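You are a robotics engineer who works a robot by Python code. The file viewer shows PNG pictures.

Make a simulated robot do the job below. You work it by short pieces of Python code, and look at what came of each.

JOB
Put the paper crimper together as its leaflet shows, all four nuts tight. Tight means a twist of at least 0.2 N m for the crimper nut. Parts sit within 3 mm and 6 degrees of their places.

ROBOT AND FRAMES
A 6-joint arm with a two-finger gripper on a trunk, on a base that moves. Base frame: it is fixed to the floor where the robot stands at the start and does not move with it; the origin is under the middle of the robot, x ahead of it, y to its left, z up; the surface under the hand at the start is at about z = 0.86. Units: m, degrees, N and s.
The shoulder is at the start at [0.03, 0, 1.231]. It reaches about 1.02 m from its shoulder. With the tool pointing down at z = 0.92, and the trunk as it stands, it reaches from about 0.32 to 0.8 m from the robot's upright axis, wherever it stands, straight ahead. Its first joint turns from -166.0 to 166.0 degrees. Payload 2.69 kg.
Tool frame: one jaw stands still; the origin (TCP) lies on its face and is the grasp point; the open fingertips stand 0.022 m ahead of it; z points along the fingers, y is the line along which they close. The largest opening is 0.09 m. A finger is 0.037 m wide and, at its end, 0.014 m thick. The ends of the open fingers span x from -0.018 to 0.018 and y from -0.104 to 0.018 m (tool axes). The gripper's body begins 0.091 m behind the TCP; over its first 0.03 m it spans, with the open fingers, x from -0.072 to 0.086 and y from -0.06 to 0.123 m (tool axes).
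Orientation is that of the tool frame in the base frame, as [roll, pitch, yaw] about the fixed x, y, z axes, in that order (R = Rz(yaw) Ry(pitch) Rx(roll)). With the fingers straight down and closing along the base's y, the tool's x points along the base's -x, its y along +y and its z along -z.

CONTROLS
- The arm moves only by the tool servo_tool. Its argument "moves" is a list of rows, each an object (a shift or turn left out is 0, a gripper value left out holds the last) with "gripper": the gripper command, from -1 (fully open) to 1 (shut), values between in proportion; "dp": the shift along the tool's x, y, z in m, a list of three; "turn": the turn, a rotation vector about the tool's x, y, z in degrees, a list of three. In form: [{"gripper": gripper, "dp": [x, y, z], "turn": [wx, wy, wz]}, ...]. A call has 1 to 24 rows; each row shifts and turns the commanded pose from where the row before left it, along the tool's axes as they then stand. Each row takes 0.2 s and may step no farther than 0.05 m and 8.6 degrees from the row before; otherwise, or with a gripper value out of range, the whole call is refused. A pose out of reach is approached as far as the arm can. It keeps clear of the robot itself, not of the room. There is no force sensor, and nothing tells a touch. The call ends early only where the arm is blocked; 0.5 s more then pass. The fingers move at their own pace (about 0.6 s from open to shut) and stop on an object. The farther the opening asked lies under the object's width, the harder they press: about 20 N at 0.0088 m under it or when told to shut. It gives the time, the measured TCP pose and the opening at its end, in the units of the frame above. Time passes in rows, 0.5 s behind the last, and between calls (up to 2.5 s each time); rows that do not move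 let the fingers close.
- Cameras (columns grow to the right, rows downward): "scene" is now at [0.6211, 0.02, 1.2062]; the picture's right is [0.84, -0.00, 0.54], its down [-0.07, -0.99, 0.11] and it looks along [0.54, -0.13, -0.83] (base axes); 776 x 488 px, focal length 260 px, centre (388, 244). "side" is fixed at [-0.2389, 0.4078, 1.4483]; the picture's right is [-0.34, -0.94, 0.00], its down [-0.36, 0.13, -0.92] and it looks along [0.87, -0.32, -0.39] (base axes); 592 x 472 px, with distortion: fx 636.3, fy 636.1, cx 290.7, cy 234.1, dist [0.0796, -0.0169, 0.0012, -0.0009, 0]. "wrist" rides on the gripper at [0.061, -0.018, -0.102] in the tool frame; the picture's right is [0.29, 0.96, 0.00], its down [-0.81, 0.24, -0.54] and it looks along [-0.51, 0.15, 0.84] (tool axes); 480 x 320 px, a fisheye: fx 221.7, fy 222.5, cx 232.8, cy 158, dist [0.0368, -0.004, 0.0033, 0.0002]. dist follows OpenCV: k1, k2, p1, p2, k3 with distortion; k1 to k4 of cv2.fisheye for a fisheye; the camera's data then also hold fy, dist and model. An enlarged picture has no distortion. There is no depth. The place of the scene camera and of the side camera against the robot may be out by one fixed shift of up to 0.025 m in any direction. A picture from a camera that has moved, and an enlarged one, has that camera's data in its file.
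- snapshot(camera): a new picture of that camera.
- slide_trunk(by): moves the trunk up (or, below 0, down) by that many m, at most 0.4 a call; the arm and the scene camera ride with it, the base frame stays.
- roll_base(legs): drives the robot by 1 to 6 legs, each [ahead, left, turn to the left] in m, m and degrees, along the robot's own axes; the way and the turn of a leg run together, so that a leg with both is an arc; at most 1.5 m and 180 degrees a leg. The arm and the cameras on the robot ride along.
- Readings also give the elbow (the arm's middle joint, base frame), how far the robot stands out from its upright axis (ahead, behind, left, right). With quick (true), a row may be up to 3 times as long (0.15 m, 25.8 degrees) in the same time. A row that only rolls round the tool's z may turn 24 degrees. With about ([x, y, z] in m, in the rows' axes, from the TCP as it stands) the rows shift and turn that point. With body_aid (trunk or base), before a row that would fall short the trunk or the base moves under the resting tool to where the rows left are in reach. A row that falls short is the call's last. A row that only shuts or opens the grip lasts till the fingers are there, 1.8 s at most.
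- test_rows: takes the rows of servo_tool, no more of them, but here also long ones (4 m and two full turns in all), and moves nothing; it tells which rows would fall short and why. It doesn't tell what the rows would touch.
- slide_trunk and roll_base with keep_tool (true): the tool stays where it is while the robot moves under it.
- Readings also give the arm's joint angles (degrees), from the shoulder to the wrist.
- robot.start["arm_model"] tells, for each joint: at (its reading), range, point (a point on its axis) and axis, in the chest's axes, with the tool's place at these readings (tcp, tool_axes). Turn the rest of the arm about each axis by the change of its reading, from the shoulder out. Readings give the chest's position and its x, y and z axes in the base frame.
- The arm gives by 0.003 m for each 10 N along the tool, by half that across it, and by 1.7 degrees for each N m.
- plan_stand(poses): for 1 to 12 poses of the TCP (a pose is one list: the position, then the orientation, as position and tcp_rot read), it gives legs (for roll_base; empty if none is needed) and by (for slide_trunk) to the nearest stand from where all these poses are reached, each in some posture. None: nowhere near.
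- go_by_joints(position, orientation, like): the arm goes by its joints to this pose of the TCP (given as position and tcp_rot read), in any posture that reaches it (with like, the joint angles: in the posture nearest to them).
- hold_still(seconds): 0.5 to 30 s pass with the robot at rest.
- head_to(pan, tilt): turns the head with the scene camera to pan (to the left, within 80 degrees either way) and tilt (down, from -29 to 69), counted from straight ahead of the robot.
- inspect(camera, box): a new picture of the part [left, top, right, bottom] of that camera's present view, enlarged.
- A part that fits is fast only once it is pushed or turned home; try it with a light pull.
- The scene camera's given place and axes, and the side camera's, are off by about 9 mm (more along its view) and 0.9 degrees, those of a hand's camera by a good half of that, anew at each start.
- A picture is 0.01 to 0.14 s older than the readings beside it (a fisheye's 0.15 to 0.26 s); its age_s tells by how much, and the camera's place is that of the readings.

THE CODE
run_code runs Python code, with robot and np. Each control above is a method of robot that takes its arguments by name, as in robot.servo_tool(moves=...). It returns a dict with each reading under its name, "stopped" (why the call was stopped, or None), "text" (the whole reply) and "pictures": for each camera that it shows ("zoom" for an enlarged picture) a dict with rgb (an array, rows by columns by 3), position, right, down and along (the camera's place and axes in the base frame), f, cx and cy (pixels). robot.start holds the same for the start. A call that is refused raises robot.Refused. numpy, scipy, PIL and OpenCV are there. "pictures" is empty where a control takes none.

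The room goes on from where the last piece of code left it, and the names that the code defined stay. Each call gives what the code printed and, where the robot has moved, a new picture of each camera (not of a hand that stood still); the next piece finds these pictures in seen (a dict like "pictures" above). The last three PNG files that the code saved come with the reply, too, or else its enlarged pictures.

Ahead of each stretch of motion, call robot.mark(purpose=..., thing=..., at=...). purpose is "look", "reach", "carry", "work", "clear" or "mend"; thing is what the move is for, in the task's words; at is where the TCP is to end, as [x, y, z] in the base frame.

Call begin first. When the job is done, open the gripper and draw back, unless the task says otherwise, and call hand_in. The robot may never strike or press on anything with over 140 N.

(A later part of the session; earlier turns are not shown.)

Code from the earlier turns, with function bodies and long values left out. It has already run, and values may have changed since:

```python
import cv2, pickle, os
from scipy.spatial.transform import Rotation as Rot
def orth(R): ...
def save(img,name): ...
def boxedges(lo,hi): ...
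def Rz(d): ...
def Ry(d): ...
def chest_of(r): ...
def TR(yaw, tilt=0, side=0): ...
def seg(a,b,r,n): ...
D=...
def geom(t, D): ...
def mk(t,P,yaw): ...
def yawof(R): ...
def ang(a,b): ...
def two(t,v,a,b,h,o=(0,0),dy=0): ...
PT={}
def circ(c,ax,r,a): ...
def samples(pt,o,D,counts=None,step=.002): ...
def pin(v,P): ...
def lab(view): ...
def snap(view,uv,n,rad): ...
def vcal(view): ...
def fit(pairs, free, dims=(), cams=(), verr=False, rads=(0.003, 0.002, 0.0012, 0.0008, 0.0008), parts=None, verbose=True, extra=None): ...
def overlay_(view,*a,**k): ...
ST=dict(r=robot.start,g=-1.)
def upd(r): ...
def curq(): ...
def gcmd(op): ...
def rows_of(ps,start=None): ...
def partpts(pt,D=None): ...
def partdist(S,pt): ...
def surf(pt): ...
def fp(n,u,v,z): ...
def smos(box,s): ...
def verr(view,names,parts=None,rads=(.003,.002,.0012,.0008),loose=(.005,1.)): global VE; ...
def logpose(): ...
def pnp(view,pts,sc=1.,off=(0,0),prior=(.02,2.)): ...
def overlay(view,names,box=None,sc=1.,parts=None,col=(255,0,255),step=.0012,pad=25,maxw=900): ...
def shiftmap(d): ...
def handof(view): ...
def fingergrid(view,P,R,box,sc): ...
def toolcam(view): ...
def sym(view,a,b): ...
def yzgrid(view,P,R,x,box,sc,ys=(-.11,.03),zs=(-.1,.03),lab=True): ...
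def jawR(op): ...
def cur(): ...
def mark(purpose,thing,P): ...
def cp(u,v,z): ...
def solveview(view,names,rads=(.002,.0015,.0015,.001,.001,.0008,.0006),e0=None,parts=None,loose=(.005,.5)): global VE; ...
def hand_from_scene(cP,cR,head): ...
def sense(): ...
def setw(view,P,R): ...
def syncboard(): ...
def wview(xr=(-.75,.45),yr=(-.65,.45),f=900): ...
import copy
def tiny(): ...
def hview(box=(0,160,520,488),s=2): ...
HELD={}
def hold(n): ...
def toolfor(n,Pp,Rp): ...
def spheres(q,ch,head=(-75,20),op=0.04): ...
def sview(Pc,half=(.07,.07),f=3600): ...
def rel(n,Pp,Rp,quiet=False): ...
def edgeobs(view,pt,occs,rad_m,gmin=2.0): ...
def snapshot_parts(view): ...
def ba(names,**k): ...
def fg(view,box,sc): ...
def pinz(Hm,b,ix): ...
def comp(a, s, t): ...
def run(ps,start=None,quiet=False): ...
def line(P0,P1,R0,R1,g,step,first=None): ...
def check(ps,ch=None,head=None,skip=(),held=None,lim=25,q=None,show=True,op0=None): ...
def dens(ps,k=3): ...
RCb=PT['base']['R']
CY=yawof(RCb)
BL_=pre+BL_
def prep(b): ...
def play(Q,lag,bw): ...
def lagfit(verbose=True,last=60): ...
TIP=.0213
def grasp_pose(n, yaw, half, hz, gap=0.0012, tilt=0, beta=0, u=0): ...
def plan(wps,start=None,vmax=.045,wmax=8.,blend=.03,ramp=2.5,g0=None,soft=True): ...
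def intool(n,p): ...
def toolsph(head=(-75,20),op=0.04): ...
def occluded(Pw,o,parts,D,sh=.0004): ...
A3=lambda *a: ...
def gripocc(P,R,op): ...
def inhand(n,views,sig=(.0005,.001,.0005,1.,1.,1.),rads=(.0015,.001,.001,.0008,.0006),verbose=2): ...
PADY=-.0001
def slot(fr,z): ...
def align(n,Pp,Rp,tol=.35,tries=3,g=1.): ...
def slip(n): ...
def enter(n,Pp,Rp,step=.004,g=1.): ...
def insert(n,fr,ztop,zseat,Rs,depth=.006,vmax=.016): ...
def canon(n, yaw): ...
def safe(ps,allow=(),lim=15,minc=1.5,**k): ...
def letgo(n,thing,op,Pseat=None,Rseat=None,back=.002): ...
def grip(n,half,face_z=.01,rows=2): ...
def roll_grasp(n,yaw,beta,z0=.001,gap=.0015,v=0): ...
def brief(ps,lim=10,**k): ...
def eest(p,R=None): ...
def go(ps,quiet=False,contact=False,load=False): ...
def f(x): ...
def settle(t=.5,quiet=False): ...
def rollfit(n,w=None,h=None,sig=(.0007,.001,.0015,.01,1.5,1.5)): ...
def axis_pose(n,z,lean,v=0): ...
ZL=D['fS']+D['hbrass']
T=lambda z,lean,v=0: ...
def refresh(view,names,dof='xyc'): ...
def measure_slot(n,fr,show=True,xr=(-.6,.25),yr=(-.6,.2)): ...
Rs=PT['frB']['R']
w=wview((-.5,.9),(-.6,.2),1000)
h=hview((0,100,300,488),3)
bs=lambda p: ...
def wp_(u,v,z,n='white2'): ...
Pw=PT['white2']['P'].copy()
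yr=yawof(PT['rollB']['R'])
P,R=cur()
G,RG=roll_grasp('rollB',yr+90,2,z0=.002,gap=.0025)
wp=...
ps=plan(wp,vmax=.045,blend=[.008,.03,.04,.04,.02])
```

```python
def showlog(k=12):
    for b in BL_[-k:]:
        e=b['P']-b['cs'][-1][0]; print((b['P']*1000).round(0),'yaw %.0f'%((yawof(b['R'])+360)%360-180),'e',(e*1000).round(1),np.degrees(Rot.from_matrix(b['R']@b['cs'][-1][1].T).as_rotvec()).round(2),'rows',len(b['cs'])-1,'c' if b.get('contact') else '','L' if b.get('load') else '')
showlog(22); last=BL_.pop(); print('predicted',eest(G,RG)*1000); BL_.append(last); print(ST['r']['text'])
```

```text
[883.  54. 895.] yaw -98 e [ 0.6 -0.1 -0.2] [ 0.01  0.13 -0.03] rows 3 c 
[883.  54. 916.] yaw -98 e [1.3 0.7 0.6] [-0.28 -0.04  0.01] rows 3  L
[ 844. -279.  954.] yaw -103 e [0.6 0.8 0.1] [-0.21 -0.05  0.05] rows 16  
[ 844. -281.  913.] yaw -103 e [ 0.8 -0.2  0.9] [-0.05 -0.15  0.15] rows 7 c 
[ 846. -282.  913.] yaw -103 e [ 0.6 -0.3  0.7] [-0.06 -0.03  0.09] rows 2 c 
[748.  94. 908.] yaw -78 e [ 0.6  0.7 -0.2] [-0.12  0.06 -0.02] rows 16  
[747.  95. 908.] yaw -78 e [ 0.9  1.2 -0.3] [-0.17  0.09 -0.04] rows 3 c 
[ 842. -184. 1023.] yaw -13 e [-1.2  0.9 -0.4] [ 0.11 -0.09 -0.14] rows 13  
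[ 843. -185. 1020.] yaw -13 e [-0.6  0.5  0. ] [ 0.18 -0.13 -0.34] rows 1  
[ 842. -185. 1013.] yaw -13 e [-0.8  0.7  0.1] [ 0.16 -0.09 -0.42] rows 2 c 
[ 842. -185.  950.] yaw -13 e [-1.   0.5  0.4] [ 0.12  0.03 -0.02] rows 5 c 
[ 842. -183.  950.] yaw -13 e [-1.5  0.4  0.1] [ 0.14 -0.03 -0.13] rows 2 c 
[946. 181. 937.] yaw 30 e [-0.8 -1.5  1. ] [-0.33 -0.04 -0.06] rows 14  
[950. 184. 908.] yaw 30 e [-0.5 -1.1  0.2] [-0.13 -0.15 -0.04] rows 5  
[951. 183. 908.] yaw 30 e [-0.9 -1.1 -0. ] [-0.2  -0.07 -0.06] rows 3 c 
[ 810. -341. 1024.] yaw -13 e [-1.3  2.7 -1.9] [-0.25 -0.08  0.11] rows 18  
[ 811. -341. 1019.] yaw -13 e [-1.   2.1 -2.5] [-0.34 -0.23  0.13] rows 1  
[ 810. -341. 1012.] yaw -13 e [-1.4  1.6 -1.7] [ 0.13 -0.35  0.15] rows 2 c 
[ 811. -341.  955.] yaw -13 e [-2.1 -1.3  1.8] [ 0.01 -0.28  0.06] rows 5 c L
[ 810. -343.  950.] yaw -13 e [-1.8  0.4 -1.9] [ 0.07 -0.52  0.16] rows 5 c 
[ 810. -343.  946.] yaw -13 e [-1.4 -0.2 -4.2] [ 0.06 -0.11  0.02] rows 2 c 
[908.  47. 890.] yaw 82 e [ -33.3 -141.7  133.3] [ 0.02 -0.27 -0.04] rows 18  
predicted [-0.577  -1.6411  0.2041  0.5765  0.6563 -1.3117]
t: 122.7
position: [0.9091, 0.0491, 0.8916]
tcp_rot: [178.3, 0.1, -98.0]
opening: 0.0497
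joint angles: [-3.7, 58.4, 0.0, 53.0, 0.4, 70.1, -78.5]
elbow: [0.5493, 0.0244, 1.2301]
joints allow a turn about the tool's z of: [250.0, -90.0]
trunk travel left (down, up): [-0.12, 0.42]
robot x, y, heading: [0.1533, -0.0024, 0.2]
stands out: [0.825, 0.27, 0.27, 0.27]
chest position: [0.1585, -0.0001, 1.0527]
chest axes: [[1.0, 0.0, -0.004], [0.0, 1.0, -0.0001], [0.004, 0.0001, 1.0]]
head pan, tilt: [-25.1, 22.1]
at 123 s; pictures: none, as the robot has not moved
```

```python
print(np.linalg.svd(ST['cmd'][1])[1])
def run(ps,start=None,quiet=False):
    s0=ST['cmd']; rows=rows_of(ps,s0); r=None; qb=curq(); ch=chest_of(ST['r'])
    for i in range(0,len(rows),24):
        r=upd(robot.servo_tool(moves=rows[i:i+24]))
        if r['stopped']: print('STOPPED',r['stopped']); break
    ST['g']=ps[-1][2]; P,R=sense(); ST['cmd']=(np.array(ps[-1][0]),orth(ps[-1][1]))
    BL_.append(dict(cs=[s0,ST['cmd']],P=P,R=R,stopped=r['stopped']))
    for n in HELD: PT[n]['P']=P+R@HELD[n][0]; PT[n]['R']=R@HELD[n][1]
    if r['stopped']: resync()
    return r
def resync():
    P,R=cur(); e=eest(P,R); ST['cmd']=(P-e[:3],orth(Rot.from_rotvec(-e[3:]).as_matrix()@R))
_inhand=inhand
def inhand(n,*a,**k):
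    _inhand(n,*a,**k); HELD[n]=(HELD[n][0],orth(HELD[n][1])); PT[n]['R']=orth(PT[n]['R']); return HELD[n]
for b in BL_[-10:]: b['load']=True
settle(); resync(); print(eest(*cur())*1000)
h=hview((180,100,776,488),2); refresh(h,['table']); KV3=hview((540,250,720,420),5)
w=wview((-.6,.35),(-.75,.6),700); refresh(w,['rollB'],'xy'); print('axis in tool',intool('rollB',(0,0,0)))
save(overlay(KV3,['knob'],box=(0,0,900,850),sc=.7),'a.png')
```

```text
[1.4934 1.2988 0.606 ]
settled by [-0.01 -0.    0.09]
[-0.9526 -1.5483  0.5356  2.6408  2.8055 -2.0385]
table [-0.13  0.14  0.  ] 0.27; 
rollB [-0.28 -0.41  0.  ] 0.0; 
axis in tool [ -2.8759 -23.6057  -3.3363]
at 123 s; pictures: scene, wrist, side, a.png
```

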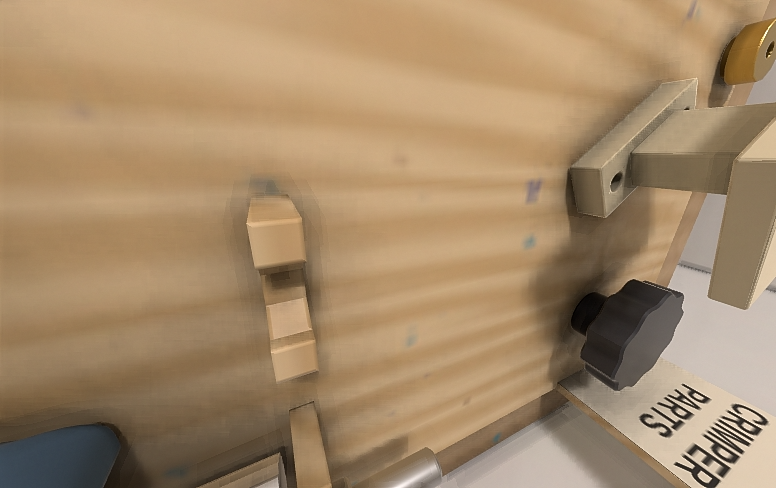

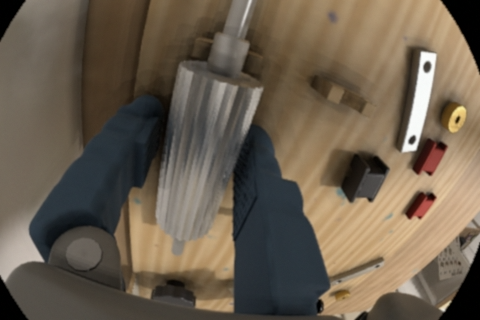

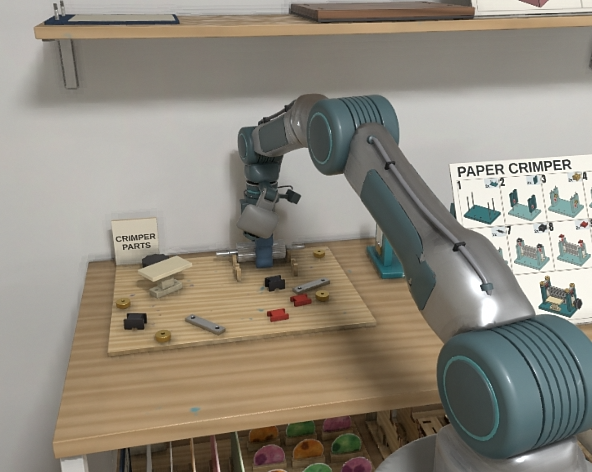

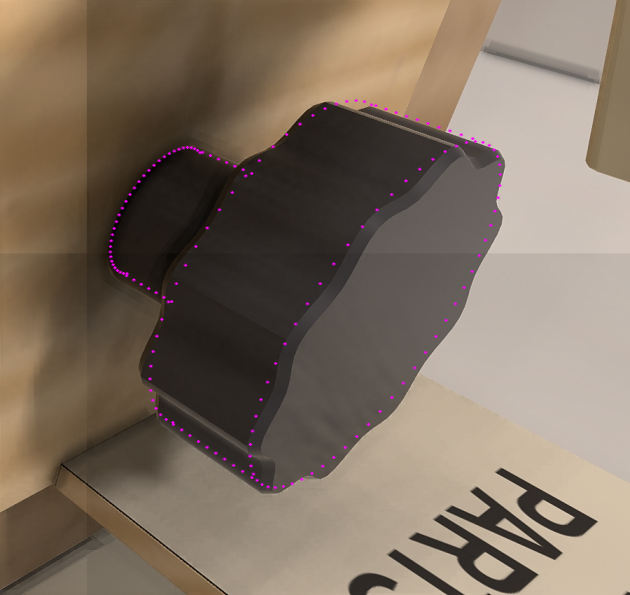

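```python
G,RG=roll_grasp('rollB',yr+90,2,z0=.001,gap=.0)
r=go([(G,RG,ST['g']),(G,RG,1.),(G,RG,1.)],contact=True); hold('rollB'); print(intool('rollB',(0,0,0)))
ZU=ZL+D['hwhite']+.0003
T=lambda z,lean,v=0:toolfor('rollB',*axis_pose('rollB',z,lean,v))
P,R=cur(); wp=[(P+[0,0,.06],R),T(.149,0,.20),T(.149,-5,0.),T(.10,-5)]
ps=plan(wp,vmax=.035,blend=[.03,.05,.012]); ok=safe(ps,allow=('board',),held='rollB',lim=22)
check(line(*[T(.10,-5)[0],T(ZU,-5)[0]],T(.1,-5)[1],T(ZU,-5)[1],1.,.005),held='rollB',lim=22,op0=.047); tiny()
```

```text
t 124.9 pos [0.9122 0.0483 0.8935] err uvz [ 0.4 -1.  -1.3] deg [0.02 0.38 0.03] open 0.0376 q [-4, 60, 0, 50, 0, 72, -78] chest z 1.0519
[ -1.0312 -20.01    -0.4426]
rows 32 ik err 0.0000 q end [  24.   48.   60.   -1.   77. -100.] max dq [1. 2. 3. 0. 1. 1.] {'frB/held': (7.2, 31), 'frA/held': (7.3, 31), 'base:mov': (8.7, 20), 'base:fix': (9.0, 19), 'board:mov': (12, 0), 'board:fix': (12, 0), 'board/held': (12, 0), 'shelf:arm': (17, 18), 'white1/held': (18, 31), 'white2/held': (18, 31), 'base/held': (19, 17), 'leaflet:pod': (19, 25)}
rows 6 ik err 0.0000 q end [  24.   49.   62.   -1.   74. -100.] max dq [0. 0. 0. 0. 1. 0.] {'white1/held': (-1.1, 5), 'white2/held': (-1.1, 5), 'rollA/held': (-0.5, 5), 'frB/held': (7.2, 5), 'frA/held': (7.3, 5), 'rollA:fix': (11, 5), 'rollA:mov': (14, 5), 'base/held': (21, 5)}
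at 125 s; pictures: scene, wrist, side, a.png
```

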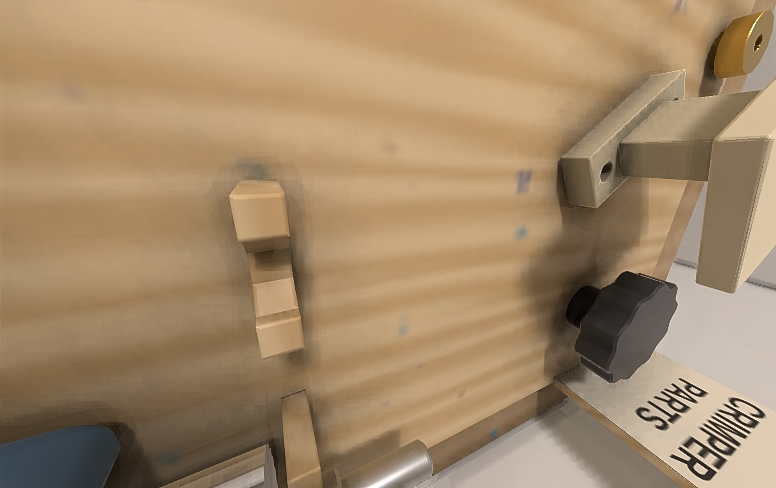

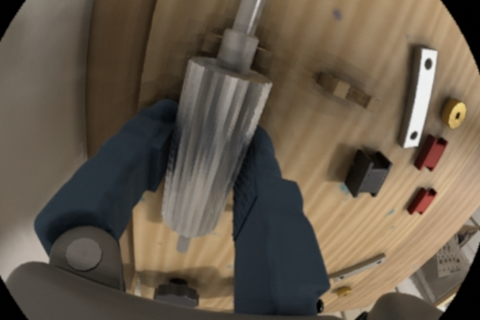

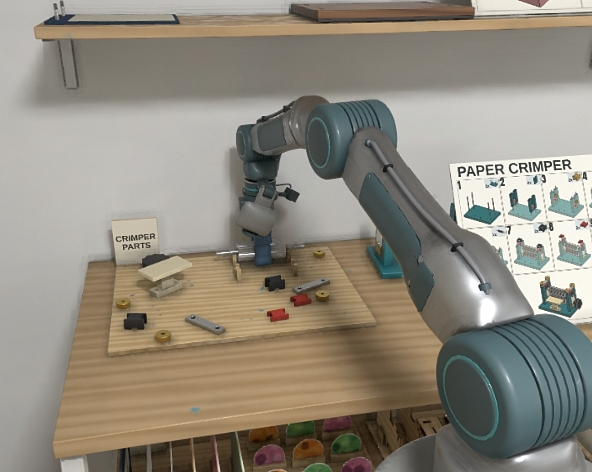

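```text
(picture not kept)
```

```python
mark('carry','short-shaft roller',T(ZU,-5)[0]); r=go(ps); settle()
def rollfit2(n):
    w=wview((-.6,.35),(-.75,.6),700); h=hview((0,300,520,488),2); inhand(n,[w,h],sig=(.0007,.001,.0015,.01,1.5,1.5),rads=(.003,.002,.0015,.001,.0008),verbose=1); return w,h
w,h=rollfit2('rollB'); print('roller',bs(PT['rollB']['P']),yawof(PT['rollB']['R'])-CY)
w2=wview((-1.0,1.0),(-.75,.75),700); h2=hview((100,100,600,488),2)
for n,vs in(('frA',[h2,w2]),('white1',[h2,w2]),('frB',[w2]),('white2',[w2])):
    b0=copy.deepcopy(PT[n]); fit([(v,[n]) for v in vs],{n:'xy'},rads=(.002,.001,.0008),verbose=0); print(n,bs(b0['P']),'->',bs(PT[n]['P']))
save(np.hstack([cv2.resize(overlay(w2,['rollB','frB','white2'],box=(300,0,1100,1050)),(457,600),interpolation=cv2.INTER_AREA),cv2.resize(overlay(h2,['rollB','frA','white1'],box=(0,0,1000,776)),(773,600),interpolation=cv2.INTER_AREA)]),'a.png')
```

```text
t 129.2 pos [ 0.8049 -0.2718  0.9754] err uvz [-0.4  0.  -0.6] deg [-0.21  0.21 -0.06] open 0.0376 q [23, 48, 0, 61, -1, 76, -99] chest z 1.0511
settled by [ 0.01 -0.18  0.19]
rollB   [ 824.4 -276.4  975. ] [  0.02   2.77 -13.46] n 172 mad 0.11 sd 
moved in hand mm [ 0.86  0.01 -0.81] deg [ 0.   -0.25  0.04]
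roller [ -0.45  -1.14 100.3 ] -0.4417618903572649
frA [ 0.29 80.12  0.22] -> [ 0.42 80.01  0.22]
white1 [ 0.29 80.12 34.12] -> [ 1.03 80.16 34.12]
frB [ -0.6 -80.3   0. ] -> [ -0.51 -81.1    0.  ]
white2 [ -0.82 -80.95  34.1 ] -> [ -0.62 -81.55  34.1 ]
at 130 s; pictures: scene, wrist, side, a.png
```

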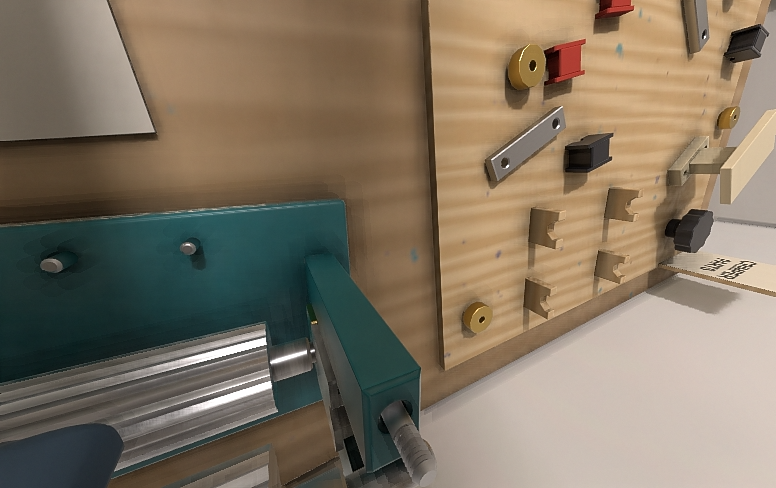

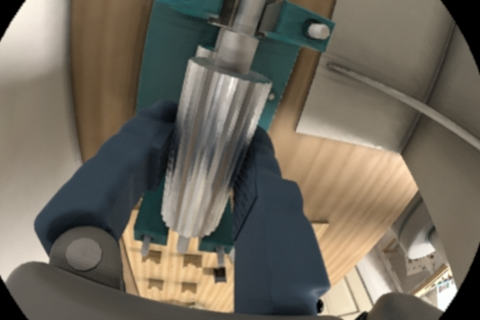

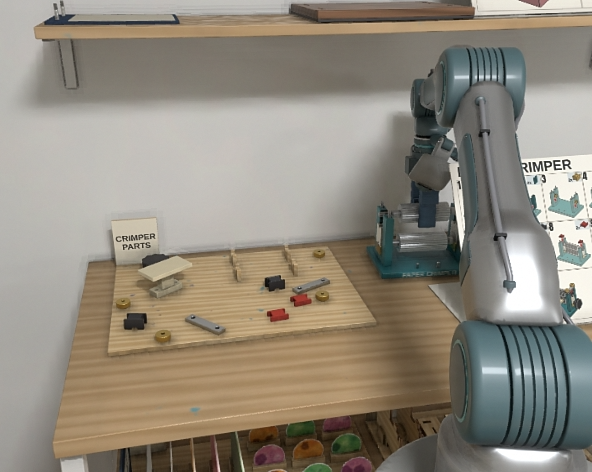

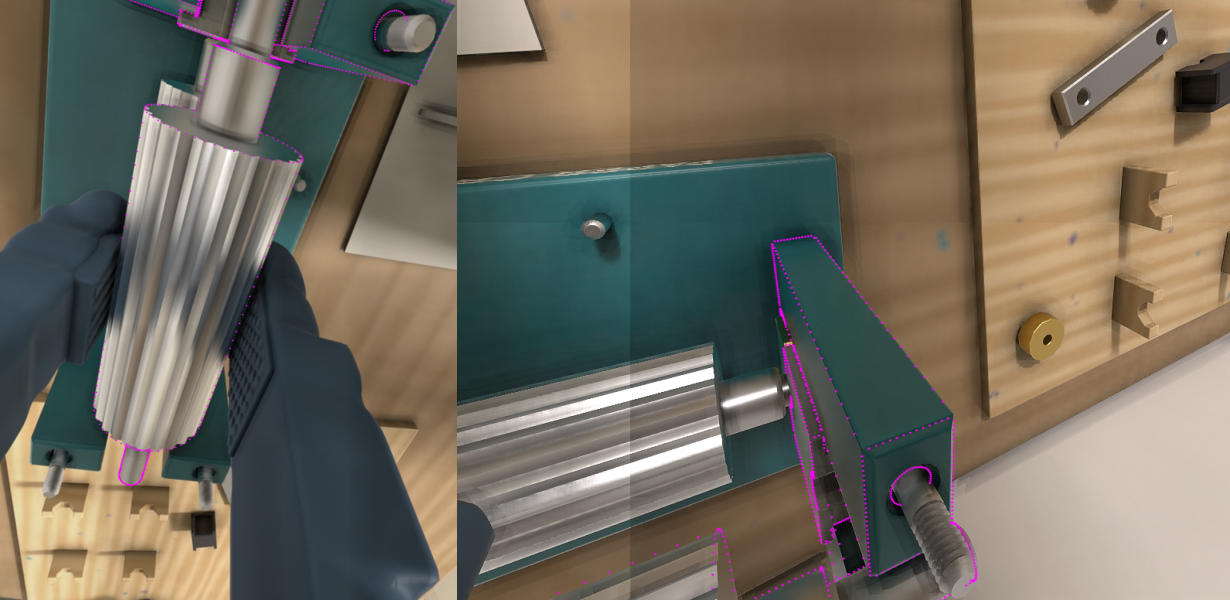

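```python
r=go(plan([T(.09,-5),T(ZU+.0004,-5)],vmax=.009,ramp=1.5,blend=.003),contact=True); w,h=rollfit2('rollB'); print('roller',bs(PT['rollB']['P']),yawof(PT['rollB']['R'])-CY); tiny()
```

```text
t 131.0 pos [ 0.8056 -0.2716  0.9498] err uvz [ 0.2 -0.1 -0. ] deg [ 0.23  0.02 -0.05] open 0.0373 q [23, 49, 0, 62, -1, 74, -99] chest z 1.0511
rollB   [ 825.1 -276.1  949.5] [  0.1    2.69 -13.38] n 171 mad 0.10 sd 
moved in hand mm [ 0.03 -0.01 -0.22] deg [0.   0.12 0.  ]
roller [ 0.18 -0.69 74.83] -0.3627910484619026
at 131 s; pictures: scene, wrist, side, a.png
```

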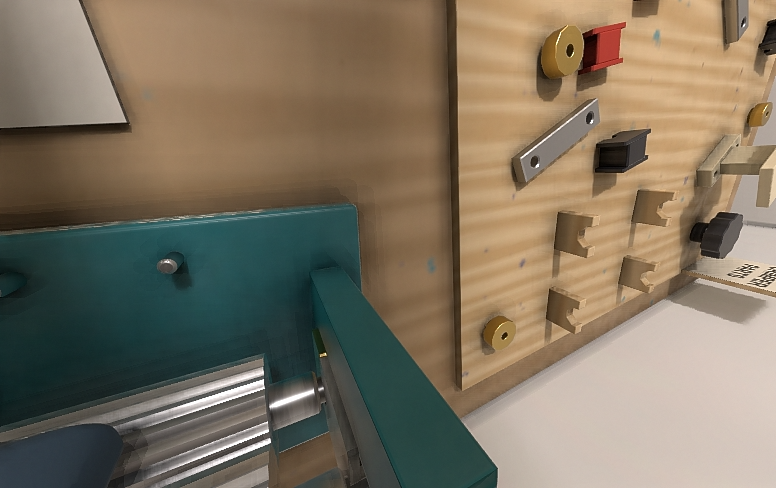

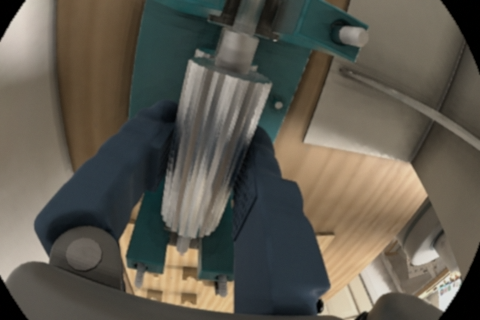

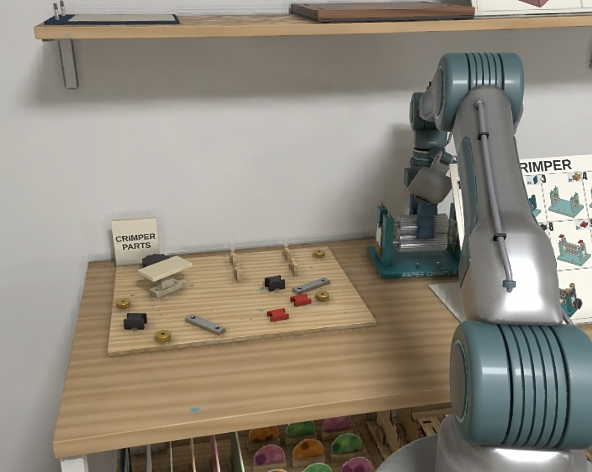

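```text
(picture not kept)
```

```python
c=PT['rollB']['P'].copy(); c[2]=PT['base']['P'][2]+.0745; Rp=PT['rollB']['R'].copy()
letgo('rollB','short-shaft roller',.047,c,Rp)
_geom=geom
def geom(t,D):
    if t=='cradle': return boxedges((-.017,-.0045,0),(.017,.0045,.026)),[],[],[(A3(-.017,-.0045,0),A3(.017,.0045,.026))]
    return _geom(t,D)
zb=PT['knob']['P'][2]
for i,c0 in enumerate(([.8632,.0564],[.9327,.0467])):
    for s in(-1,1): PT['cradle%d%d'%(i,s)]=mk('cradle',A3(*c0,zb)+Rz(-8)@[0,s*.057,0],-8)
yb=canon('black1',90); G,RG=grasp_pose('black1',yb,D['bY'],.0012,gap=.0015)
print(*brief([(G,RG,gcmd(.032))],lim=15))
for fr in('frA','frB'):
    for z in(.086,.088,.090,.092):
        R_=TR(CY); c=slot(fr,z+.0012)+RCb@[0,D['bY'],0]-R_@[0,PADY,TIP]; print(fr,z,*brief([(c,R_,gcmd(.023)),(c+R_@[0,.001,0],R_,gcmd(.029))],lim=6))
```

```text
opened 0.0464
{'black1:fix': 1.3, 'board:fix': 1.4, 'board:mov': 3.8, 'black1:mov': 5.1, 'strap2:fix': 7.7} ik 0.000
frA 0.086 {'rollB:mov': -2.2, 'frA:mov': 2.0, 'frA:fix': 3.6} ik 0.000
frA 0.088 {'rollB:mov': -0.7, 'frA:mov': 2.0, 'frA:fix': 3.6} ik 0.000
frA 0.09 {'rollB:mov': 0.9, 'frA:mov': 2.0, 'frA:fix': 3.6} ik 0.000
frA 0.092 {'frA:mov': 2.3, 'rollB:mov': 2.7, 'frA:fix': 3.6} ik 0.000
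frB 0.086 {'rollB:fix': -2.0, 'frB:mov': 2.0, 'frB:fix': 3.6} ik 0.000
frB 0.088 {'rollB:fix': -1.0, 'frB:mov': 2.0, 'frB:fix': 3.6} ik 0.000
frB 0.09 {'rollB:fix': 0.2, 'frB:mov': 2.0, 'frB:fix': 3.6} ik 0.000
frB 0.092 {'rollB:fix': 1.6, 'frB:mov': 2.3, 'frB:fix': 3.6} ik 0.000
at 132 s; pictures: scene, wrist, side
```

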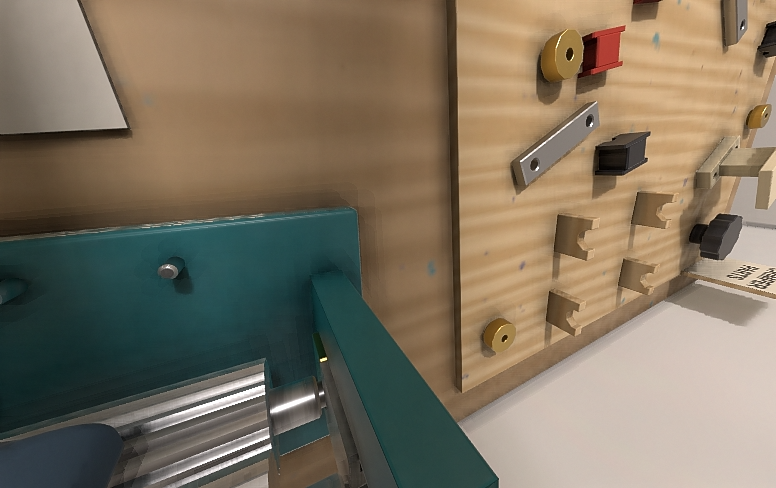

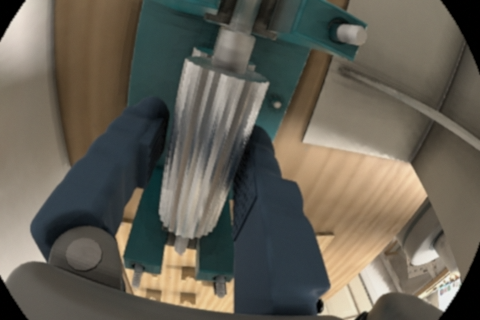

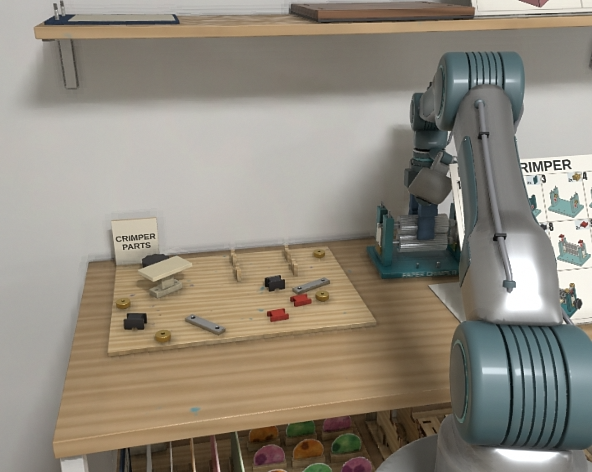

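```python
def reach_pick(n,thing,wp,G,RG,blend,allow=(),pre=.022,vmax=.045,op=None):
    # flowing reach to a point just above the part, then the last bit with the offset corrected
    Gp=G+[0,0,pre]; ps=plan(wp+[(Gp,RG,op)],vmax=vmax,blend=blend)
    if not safe(ps+[(G,RG,ps[-1][2])],allow=tuple(allow)+(n+':fix','board:fix','board:mov'),lim=14): return False
    mark('reach',thing,G); go(ps); go(plan([(G,RG)],vmax=.012,ramp=1.2)); return True
P,R=cur()
wp=[(P+[0,0,.075],R,.045),(cp(-.02,.15,.153),TR(82,0),.038),(G+[0,-.01,.07],RG,.033)]
if reach_pick('black1','first black cap',wp,G,RG,[.015,.05,.025],allow=('rollB',),op=.032):
    r=grip('black1',D['bY'])
    w=wview((-.5,.2),(-.45,.2),1200); h=hview((0,330,260,488),3); inhand('black1',[w,h],sig=(.0003,.0005,.0003,1,1,1)); print(intool('black1',(0,D['bY'],0)))
    save(np.hstack([cv2.resize(overlay(w,['black1'],sc=1.2,pad=30),(330,400)),cv2.resize(overlay(h,['black1'],box=(100,100,550,474)),(480,400))]),'a.png')
```

```text
rows 28 ik err 0.0000 q end [ -5.  41.  88.  -0.  51. -89.] max dq [2. 1. 3. 0. 2. 1.] {'black1:fix': (1.3, 27), 'board:fix': (1.4, 27), 'rollB:mov': (1.8, 1), 'rollB:fix': (2.3, 0), 'board:mov': (3.8, 27), 'black1:mov': (5.1, 27), 'strap2:fix': (7.7, 27), 'base:mov': (11, 7), 'base:fix': (11, 8)}
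t 135.7 pos [0.7934 0.0555 0.9111] err uvz [ 0.6 -1.2 -1.1] deg [ 0.    0.06 -0.28] open 0.0331 q [-5, 39, 0, 88, 0, 53, -88] chest z 1.0527
t 136.8 pos [0.7928 0.0575 0.8905] err uvz [-0.4  0.6  0.3] deg [-0.03  0.1   0.21] open 0.0331 q [-6, 40, 0, 89, 0, 51, -89] chest z 1.0527
face in tool [ 0.7  -1.87 12.82]
t 137.7 pos [0.7941 0.0578 0.8904] err uvz [-0.3  0.2 -0.1] deg [0.   0.09 0.01] open 0.0223 q [-6, 41, 0, 88, 0, 51, -89] chest z 1.0527
black1  [805.7  57.5 867.6] [-0.19 -0.48 94.17] n 106 mad 0.12 sd [ 0.16  0.18  0.26 13.06 10.17  5.85]
moved in hand mm [0.16 0.13 0.1 ] deg [ 0.19 -0.48 -0.13]
[ 1.1129 -0.0007 22.8507]
at 138 s; pictures: scene, wrist, side, a.png
```

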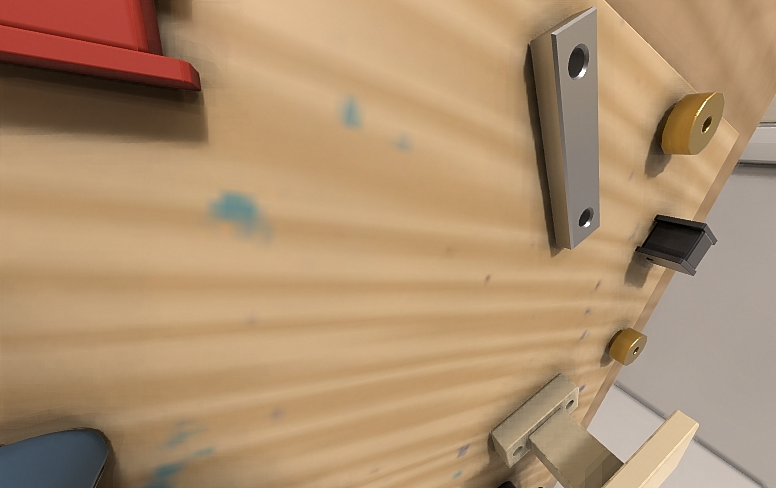

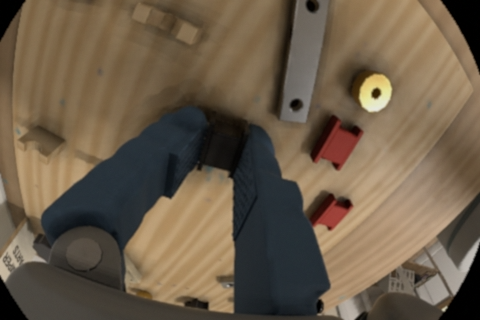

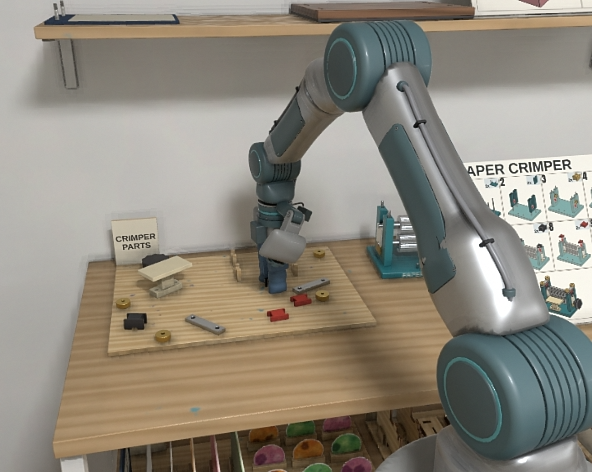

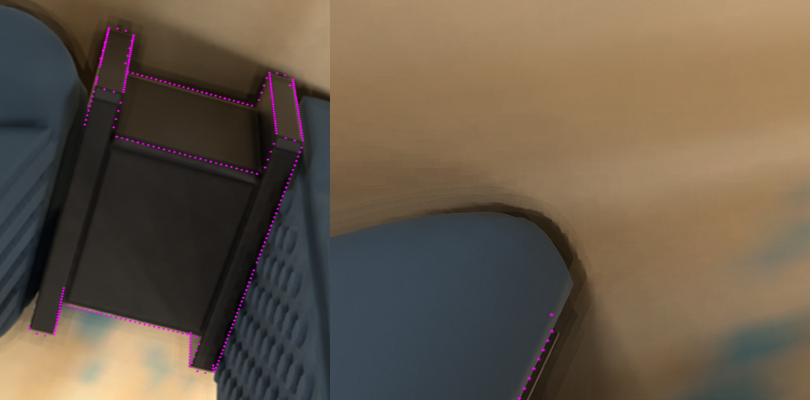

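```python
def carry_slot(n,fr,thing,zend,lift=.06,midyaw=None,show=True):
    P,R=cur(); Rs=PT[fr]['R']; Pf,Rf=toolfor(n,slot(fr,.104+.005),Rs)
    if fr=='frA': wp=[(P+[0,0,lift],R),(Pf+RCb@[0,.11,.004],Rz(midyaw or 0)@Rf),(Pf+RCb@[0,.035,.004],Rf),(Pf,Rf)]; bl=[.035,.04,.015]
    else:
        Ph,Rh=toolfor(n,slot('frA',.129),Rs@Ry(-5)); wp=[(P+[0,0,lift],R),(Ph+RCb@[0,.09,0],Rz(midyaw or 0)@Rh),(Ph+RCb@[0,-.045,0],Rh),(Pf+RCb@[0,.02,.005],Rf),(Pf,Rf)]; bl=[.035,.04,.02,.01]
    ps=plan(wp,vmax=.042,blend=bl)
    if not safe(ps,allow=('board',),held=n,lim=16,minc=3): return False
    mark('carry',thing,toolfor(n,slot(fr,zend),Rs)[0]); go(ps); measure_slot(n,fr,show=show); return True
carry_slot('black1','frA','first black cap',.091,midyaw=18)
```

```text
rows 36 ik err 0.0000 q end [16. 46. 59.  0. 75. -3.] max dq [1. 1. 1. 0. 2. 3.] {'frA/held': (4.9, 35), 'base:mov': (7.5, 31), 'board/held': (8.3, 0), 'base/held': (8.8, 32), 'frA:fix': (8.8, 35), 'board:fix': (10.0, 0), 'frA:mov': (11, 32), 'board:mov': (13, 0), 'strap2:fix': (13, 0), 'base:fix': (14, 35)}
t 142.5 pos [ 0.8469 -0.1874  1.0058] err uvz [-0.4 -0.9 -1. ] deg [-0.13  0.49  0.26] open 0.0223 q [16, 46, 0, 60, 0, 76, -3] chest z 1.0525
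moved in hand mm [ 0.06 -0.05 -0.24] deg [-0.06  0.02  0.08]
frame moved [0.15 0.18 0.  ] 0.17
black1 off target (u,v,z) mm [ -0.69  -1.19 108.29] deg [-0.17  0.47  0.01]
at 143 s; pictures: scene, wrist, side, a.png
```

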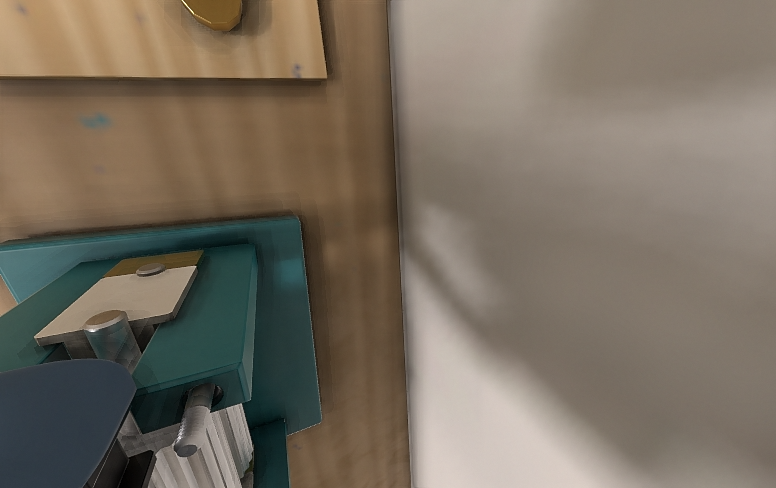

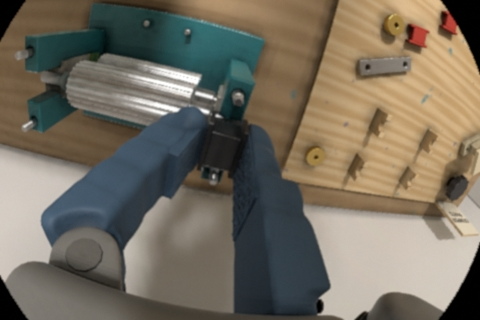

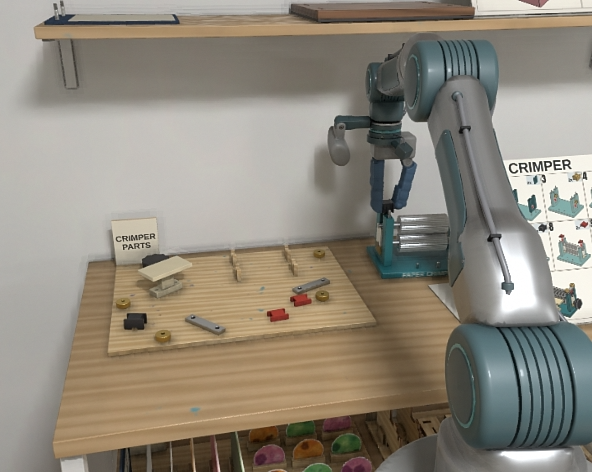

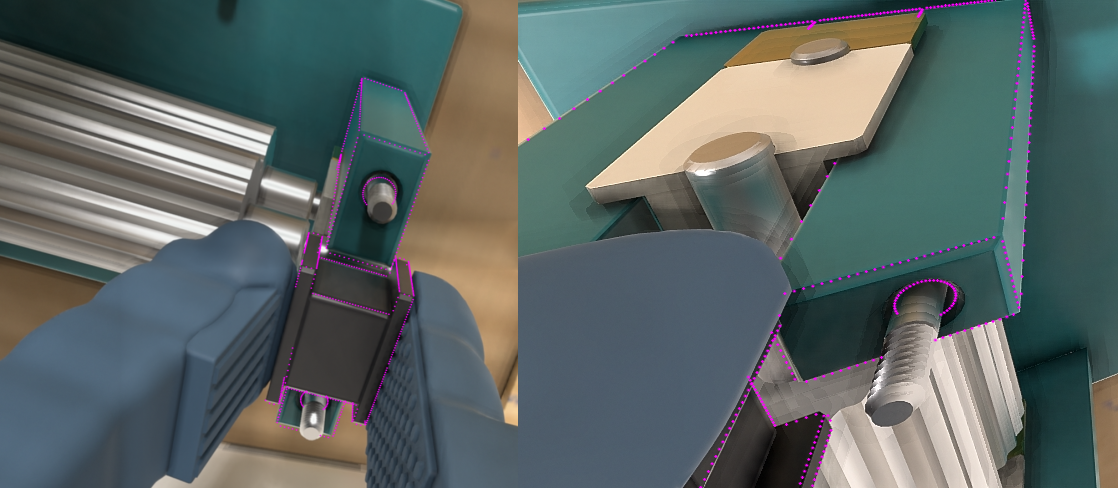

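```python
import inspect as _ins
Rs=PT['frA']['R']
off=RCb@[0,.0003,0]
if align('black1',slot('frA',.104+.0015)+off,Rs,tol=.55,tries=2):
    ok=insert('black1','frA',.104,.091,Rs); print(ok)
w=wview((-.6,.25),(-.6,.2),1100); h=hview((0,244,388,488),2)
save(np.hstack([cv2.resize(overlay(w,['black1','frA'],box=(0,0,*w['rgb'].shape[1::-1])),None,fx=488/w['rgb'].shape[0],fy=488/w['rgb'].shape[0],interpolation=cv2.INTER_AREA)[:488],overlay(h,['black1','frA'],box=(0,0,600,488))]),'a.png')
```

```text
black1 off target (u,v,z) mm [-0.14 -0.83 -0.31] deg [-0.16  0.48  0.  ]
black1 off target (u,v,z) mm [-0.32 -0.88 -0.42] deg [-0.16  0.47  0.  ]
at 143 s; pictures: scene, wrist, side, a.png
```

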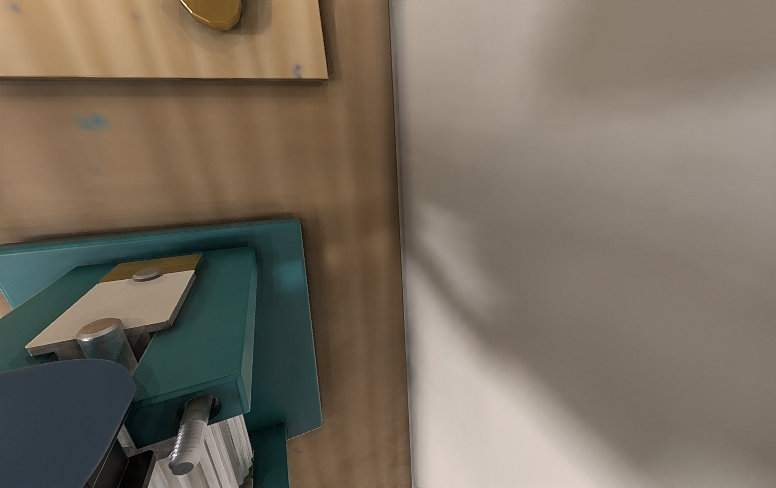

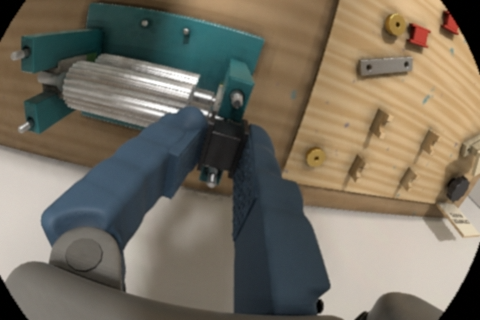

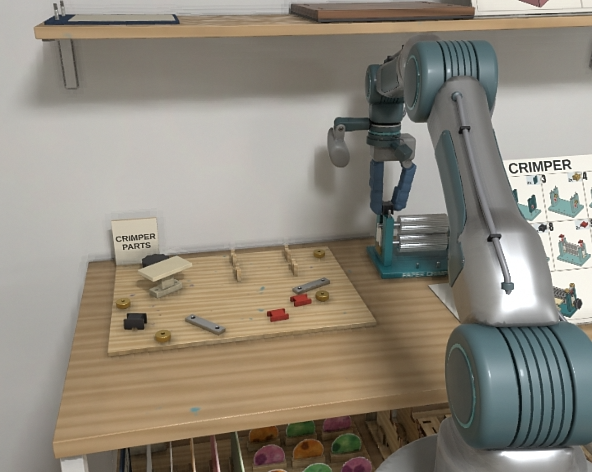

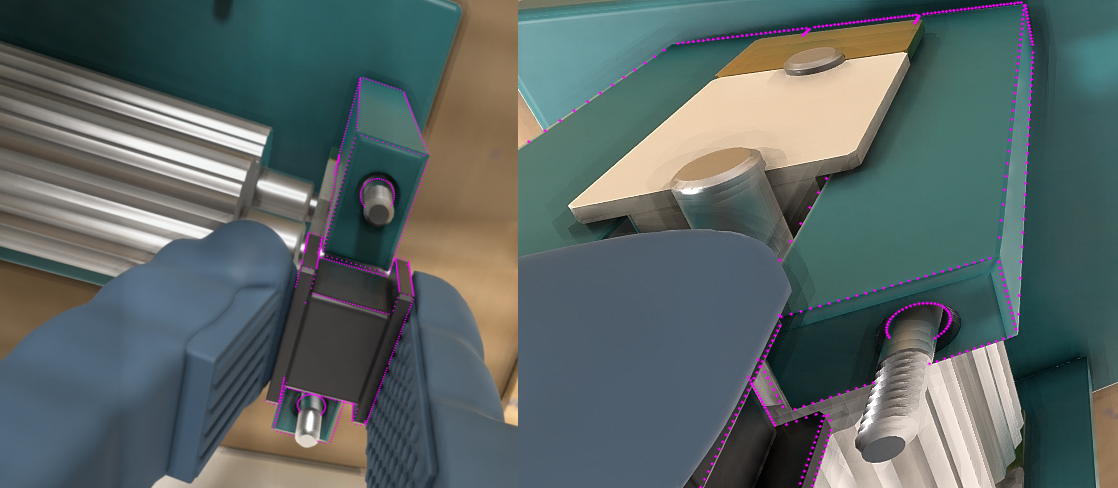

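```python
print(ST['r']['t'])
Pf,Rf=toolfor('black1',slot('frA',.104+.0012)+RCb@[0.0002,.0010,0],Rs); go([(Pf,Rf,1.)],quiet=True); d,a=rel('black1',slot('frA',.104+.0012),Rs); print(ST['r']['t'])
if abs(d[1])<.5 and abs(d[0])<.55:
    ok=insert('black1','frA',.104,.091,Rs); print(ok)
w=wview((-.6,.25),(-.6,.2),1100); h=hview((0,244,388,488),2)
save(np.hstack([cv2.resize(overlay(w,['black1','frA'],box=(0,0,*w['rgb'].shape[1::-1])),None,fx=488/w['rgb'].shape[0],fy=488/w['rgb'].shape[0],interpolation=cv2.INTER_AREA)[:488],overlay(h,['black1','frA'],box=(0,0,600,488))]),'a.png')
```

```text
143.3
black1 off target (u,v,z) mm [-0.49  0.61 -0.65] deg [-0.16  0.05  0.  ]
144.0
at 144 s; pictures: scene, wrist, side, a.png
```

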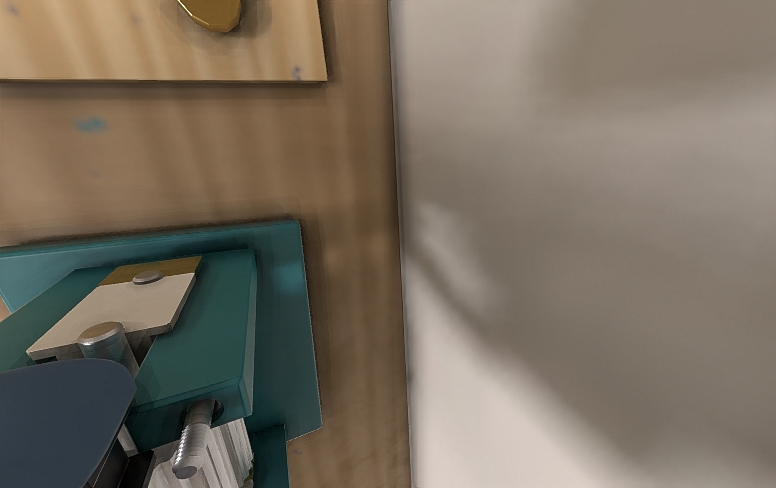

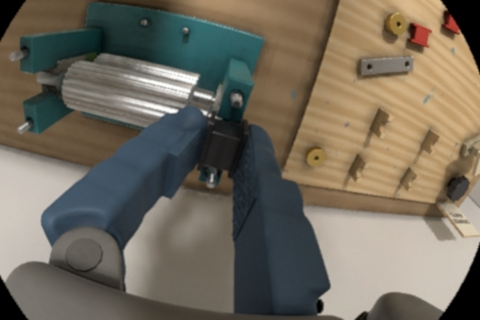

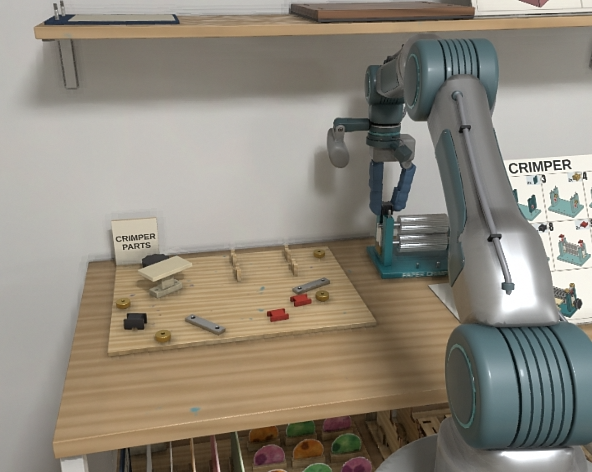

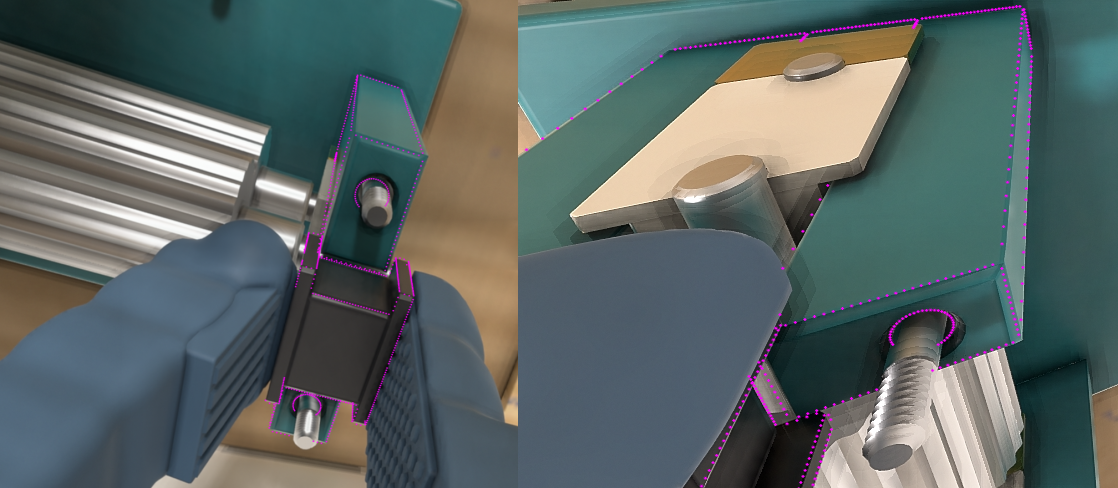

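```python
ok=insert('black1','frA',.104,.091,Rs); print(ok)
w=wview((-.6,.25),(-.6,.2),1100); h=hview((0,244,388,488),2)
def two(w,h,names,f='a.png'):
    save(np.hstack([cv2.resize(overlay(w,names,box=(0,0,*w['rgb'].shape[1::-1])),None,fx=488/w['rgb'].shape[0],fy=488/w['rgb'].shape[0],interpolation=cv2.INTER_AREA)[:488],overlay(h,names,box=(0,0,600,488))]),f)
two(w,h,['black1','frA'])
```

```text
t 144.9 pos [ 0.8473 -0.187   0.995 ] err uvz [-0.3 -0.7 -0.6] deg [-0.1   0.05 -0.01] open 0.0223 q [16, 46, 0, 61, 0, 74, -3] chest z 1.0525
moved in hand mm [0.04 0.17 0.22] deg [ 0.09  1.04 -0.5 ]
black1 off target (u,v,z) mm [-0.32 -0.53 -0.75] deg [-0.2   1.07  0.49]
t 145.6 pos [ 0.8467 -0.1871  0.9875] err uvz [-0.6 -0.6 -1.3] deg [-0.05  0.29  0.06] open 0.0223 q [16, 45, 0, 63, 0, 71, -3] chest z 1.0525
moved in hand mm [ 0.34 -0.04 -0.39] deg [-0.25  0.24  0.25]
black1 off target (u,v,z) mm [-1.   -0.73 -0.86] deg [ 0.14  0.51 -0.19]
True
at 146 s; pictures: scene, wrist, side, a.png
```

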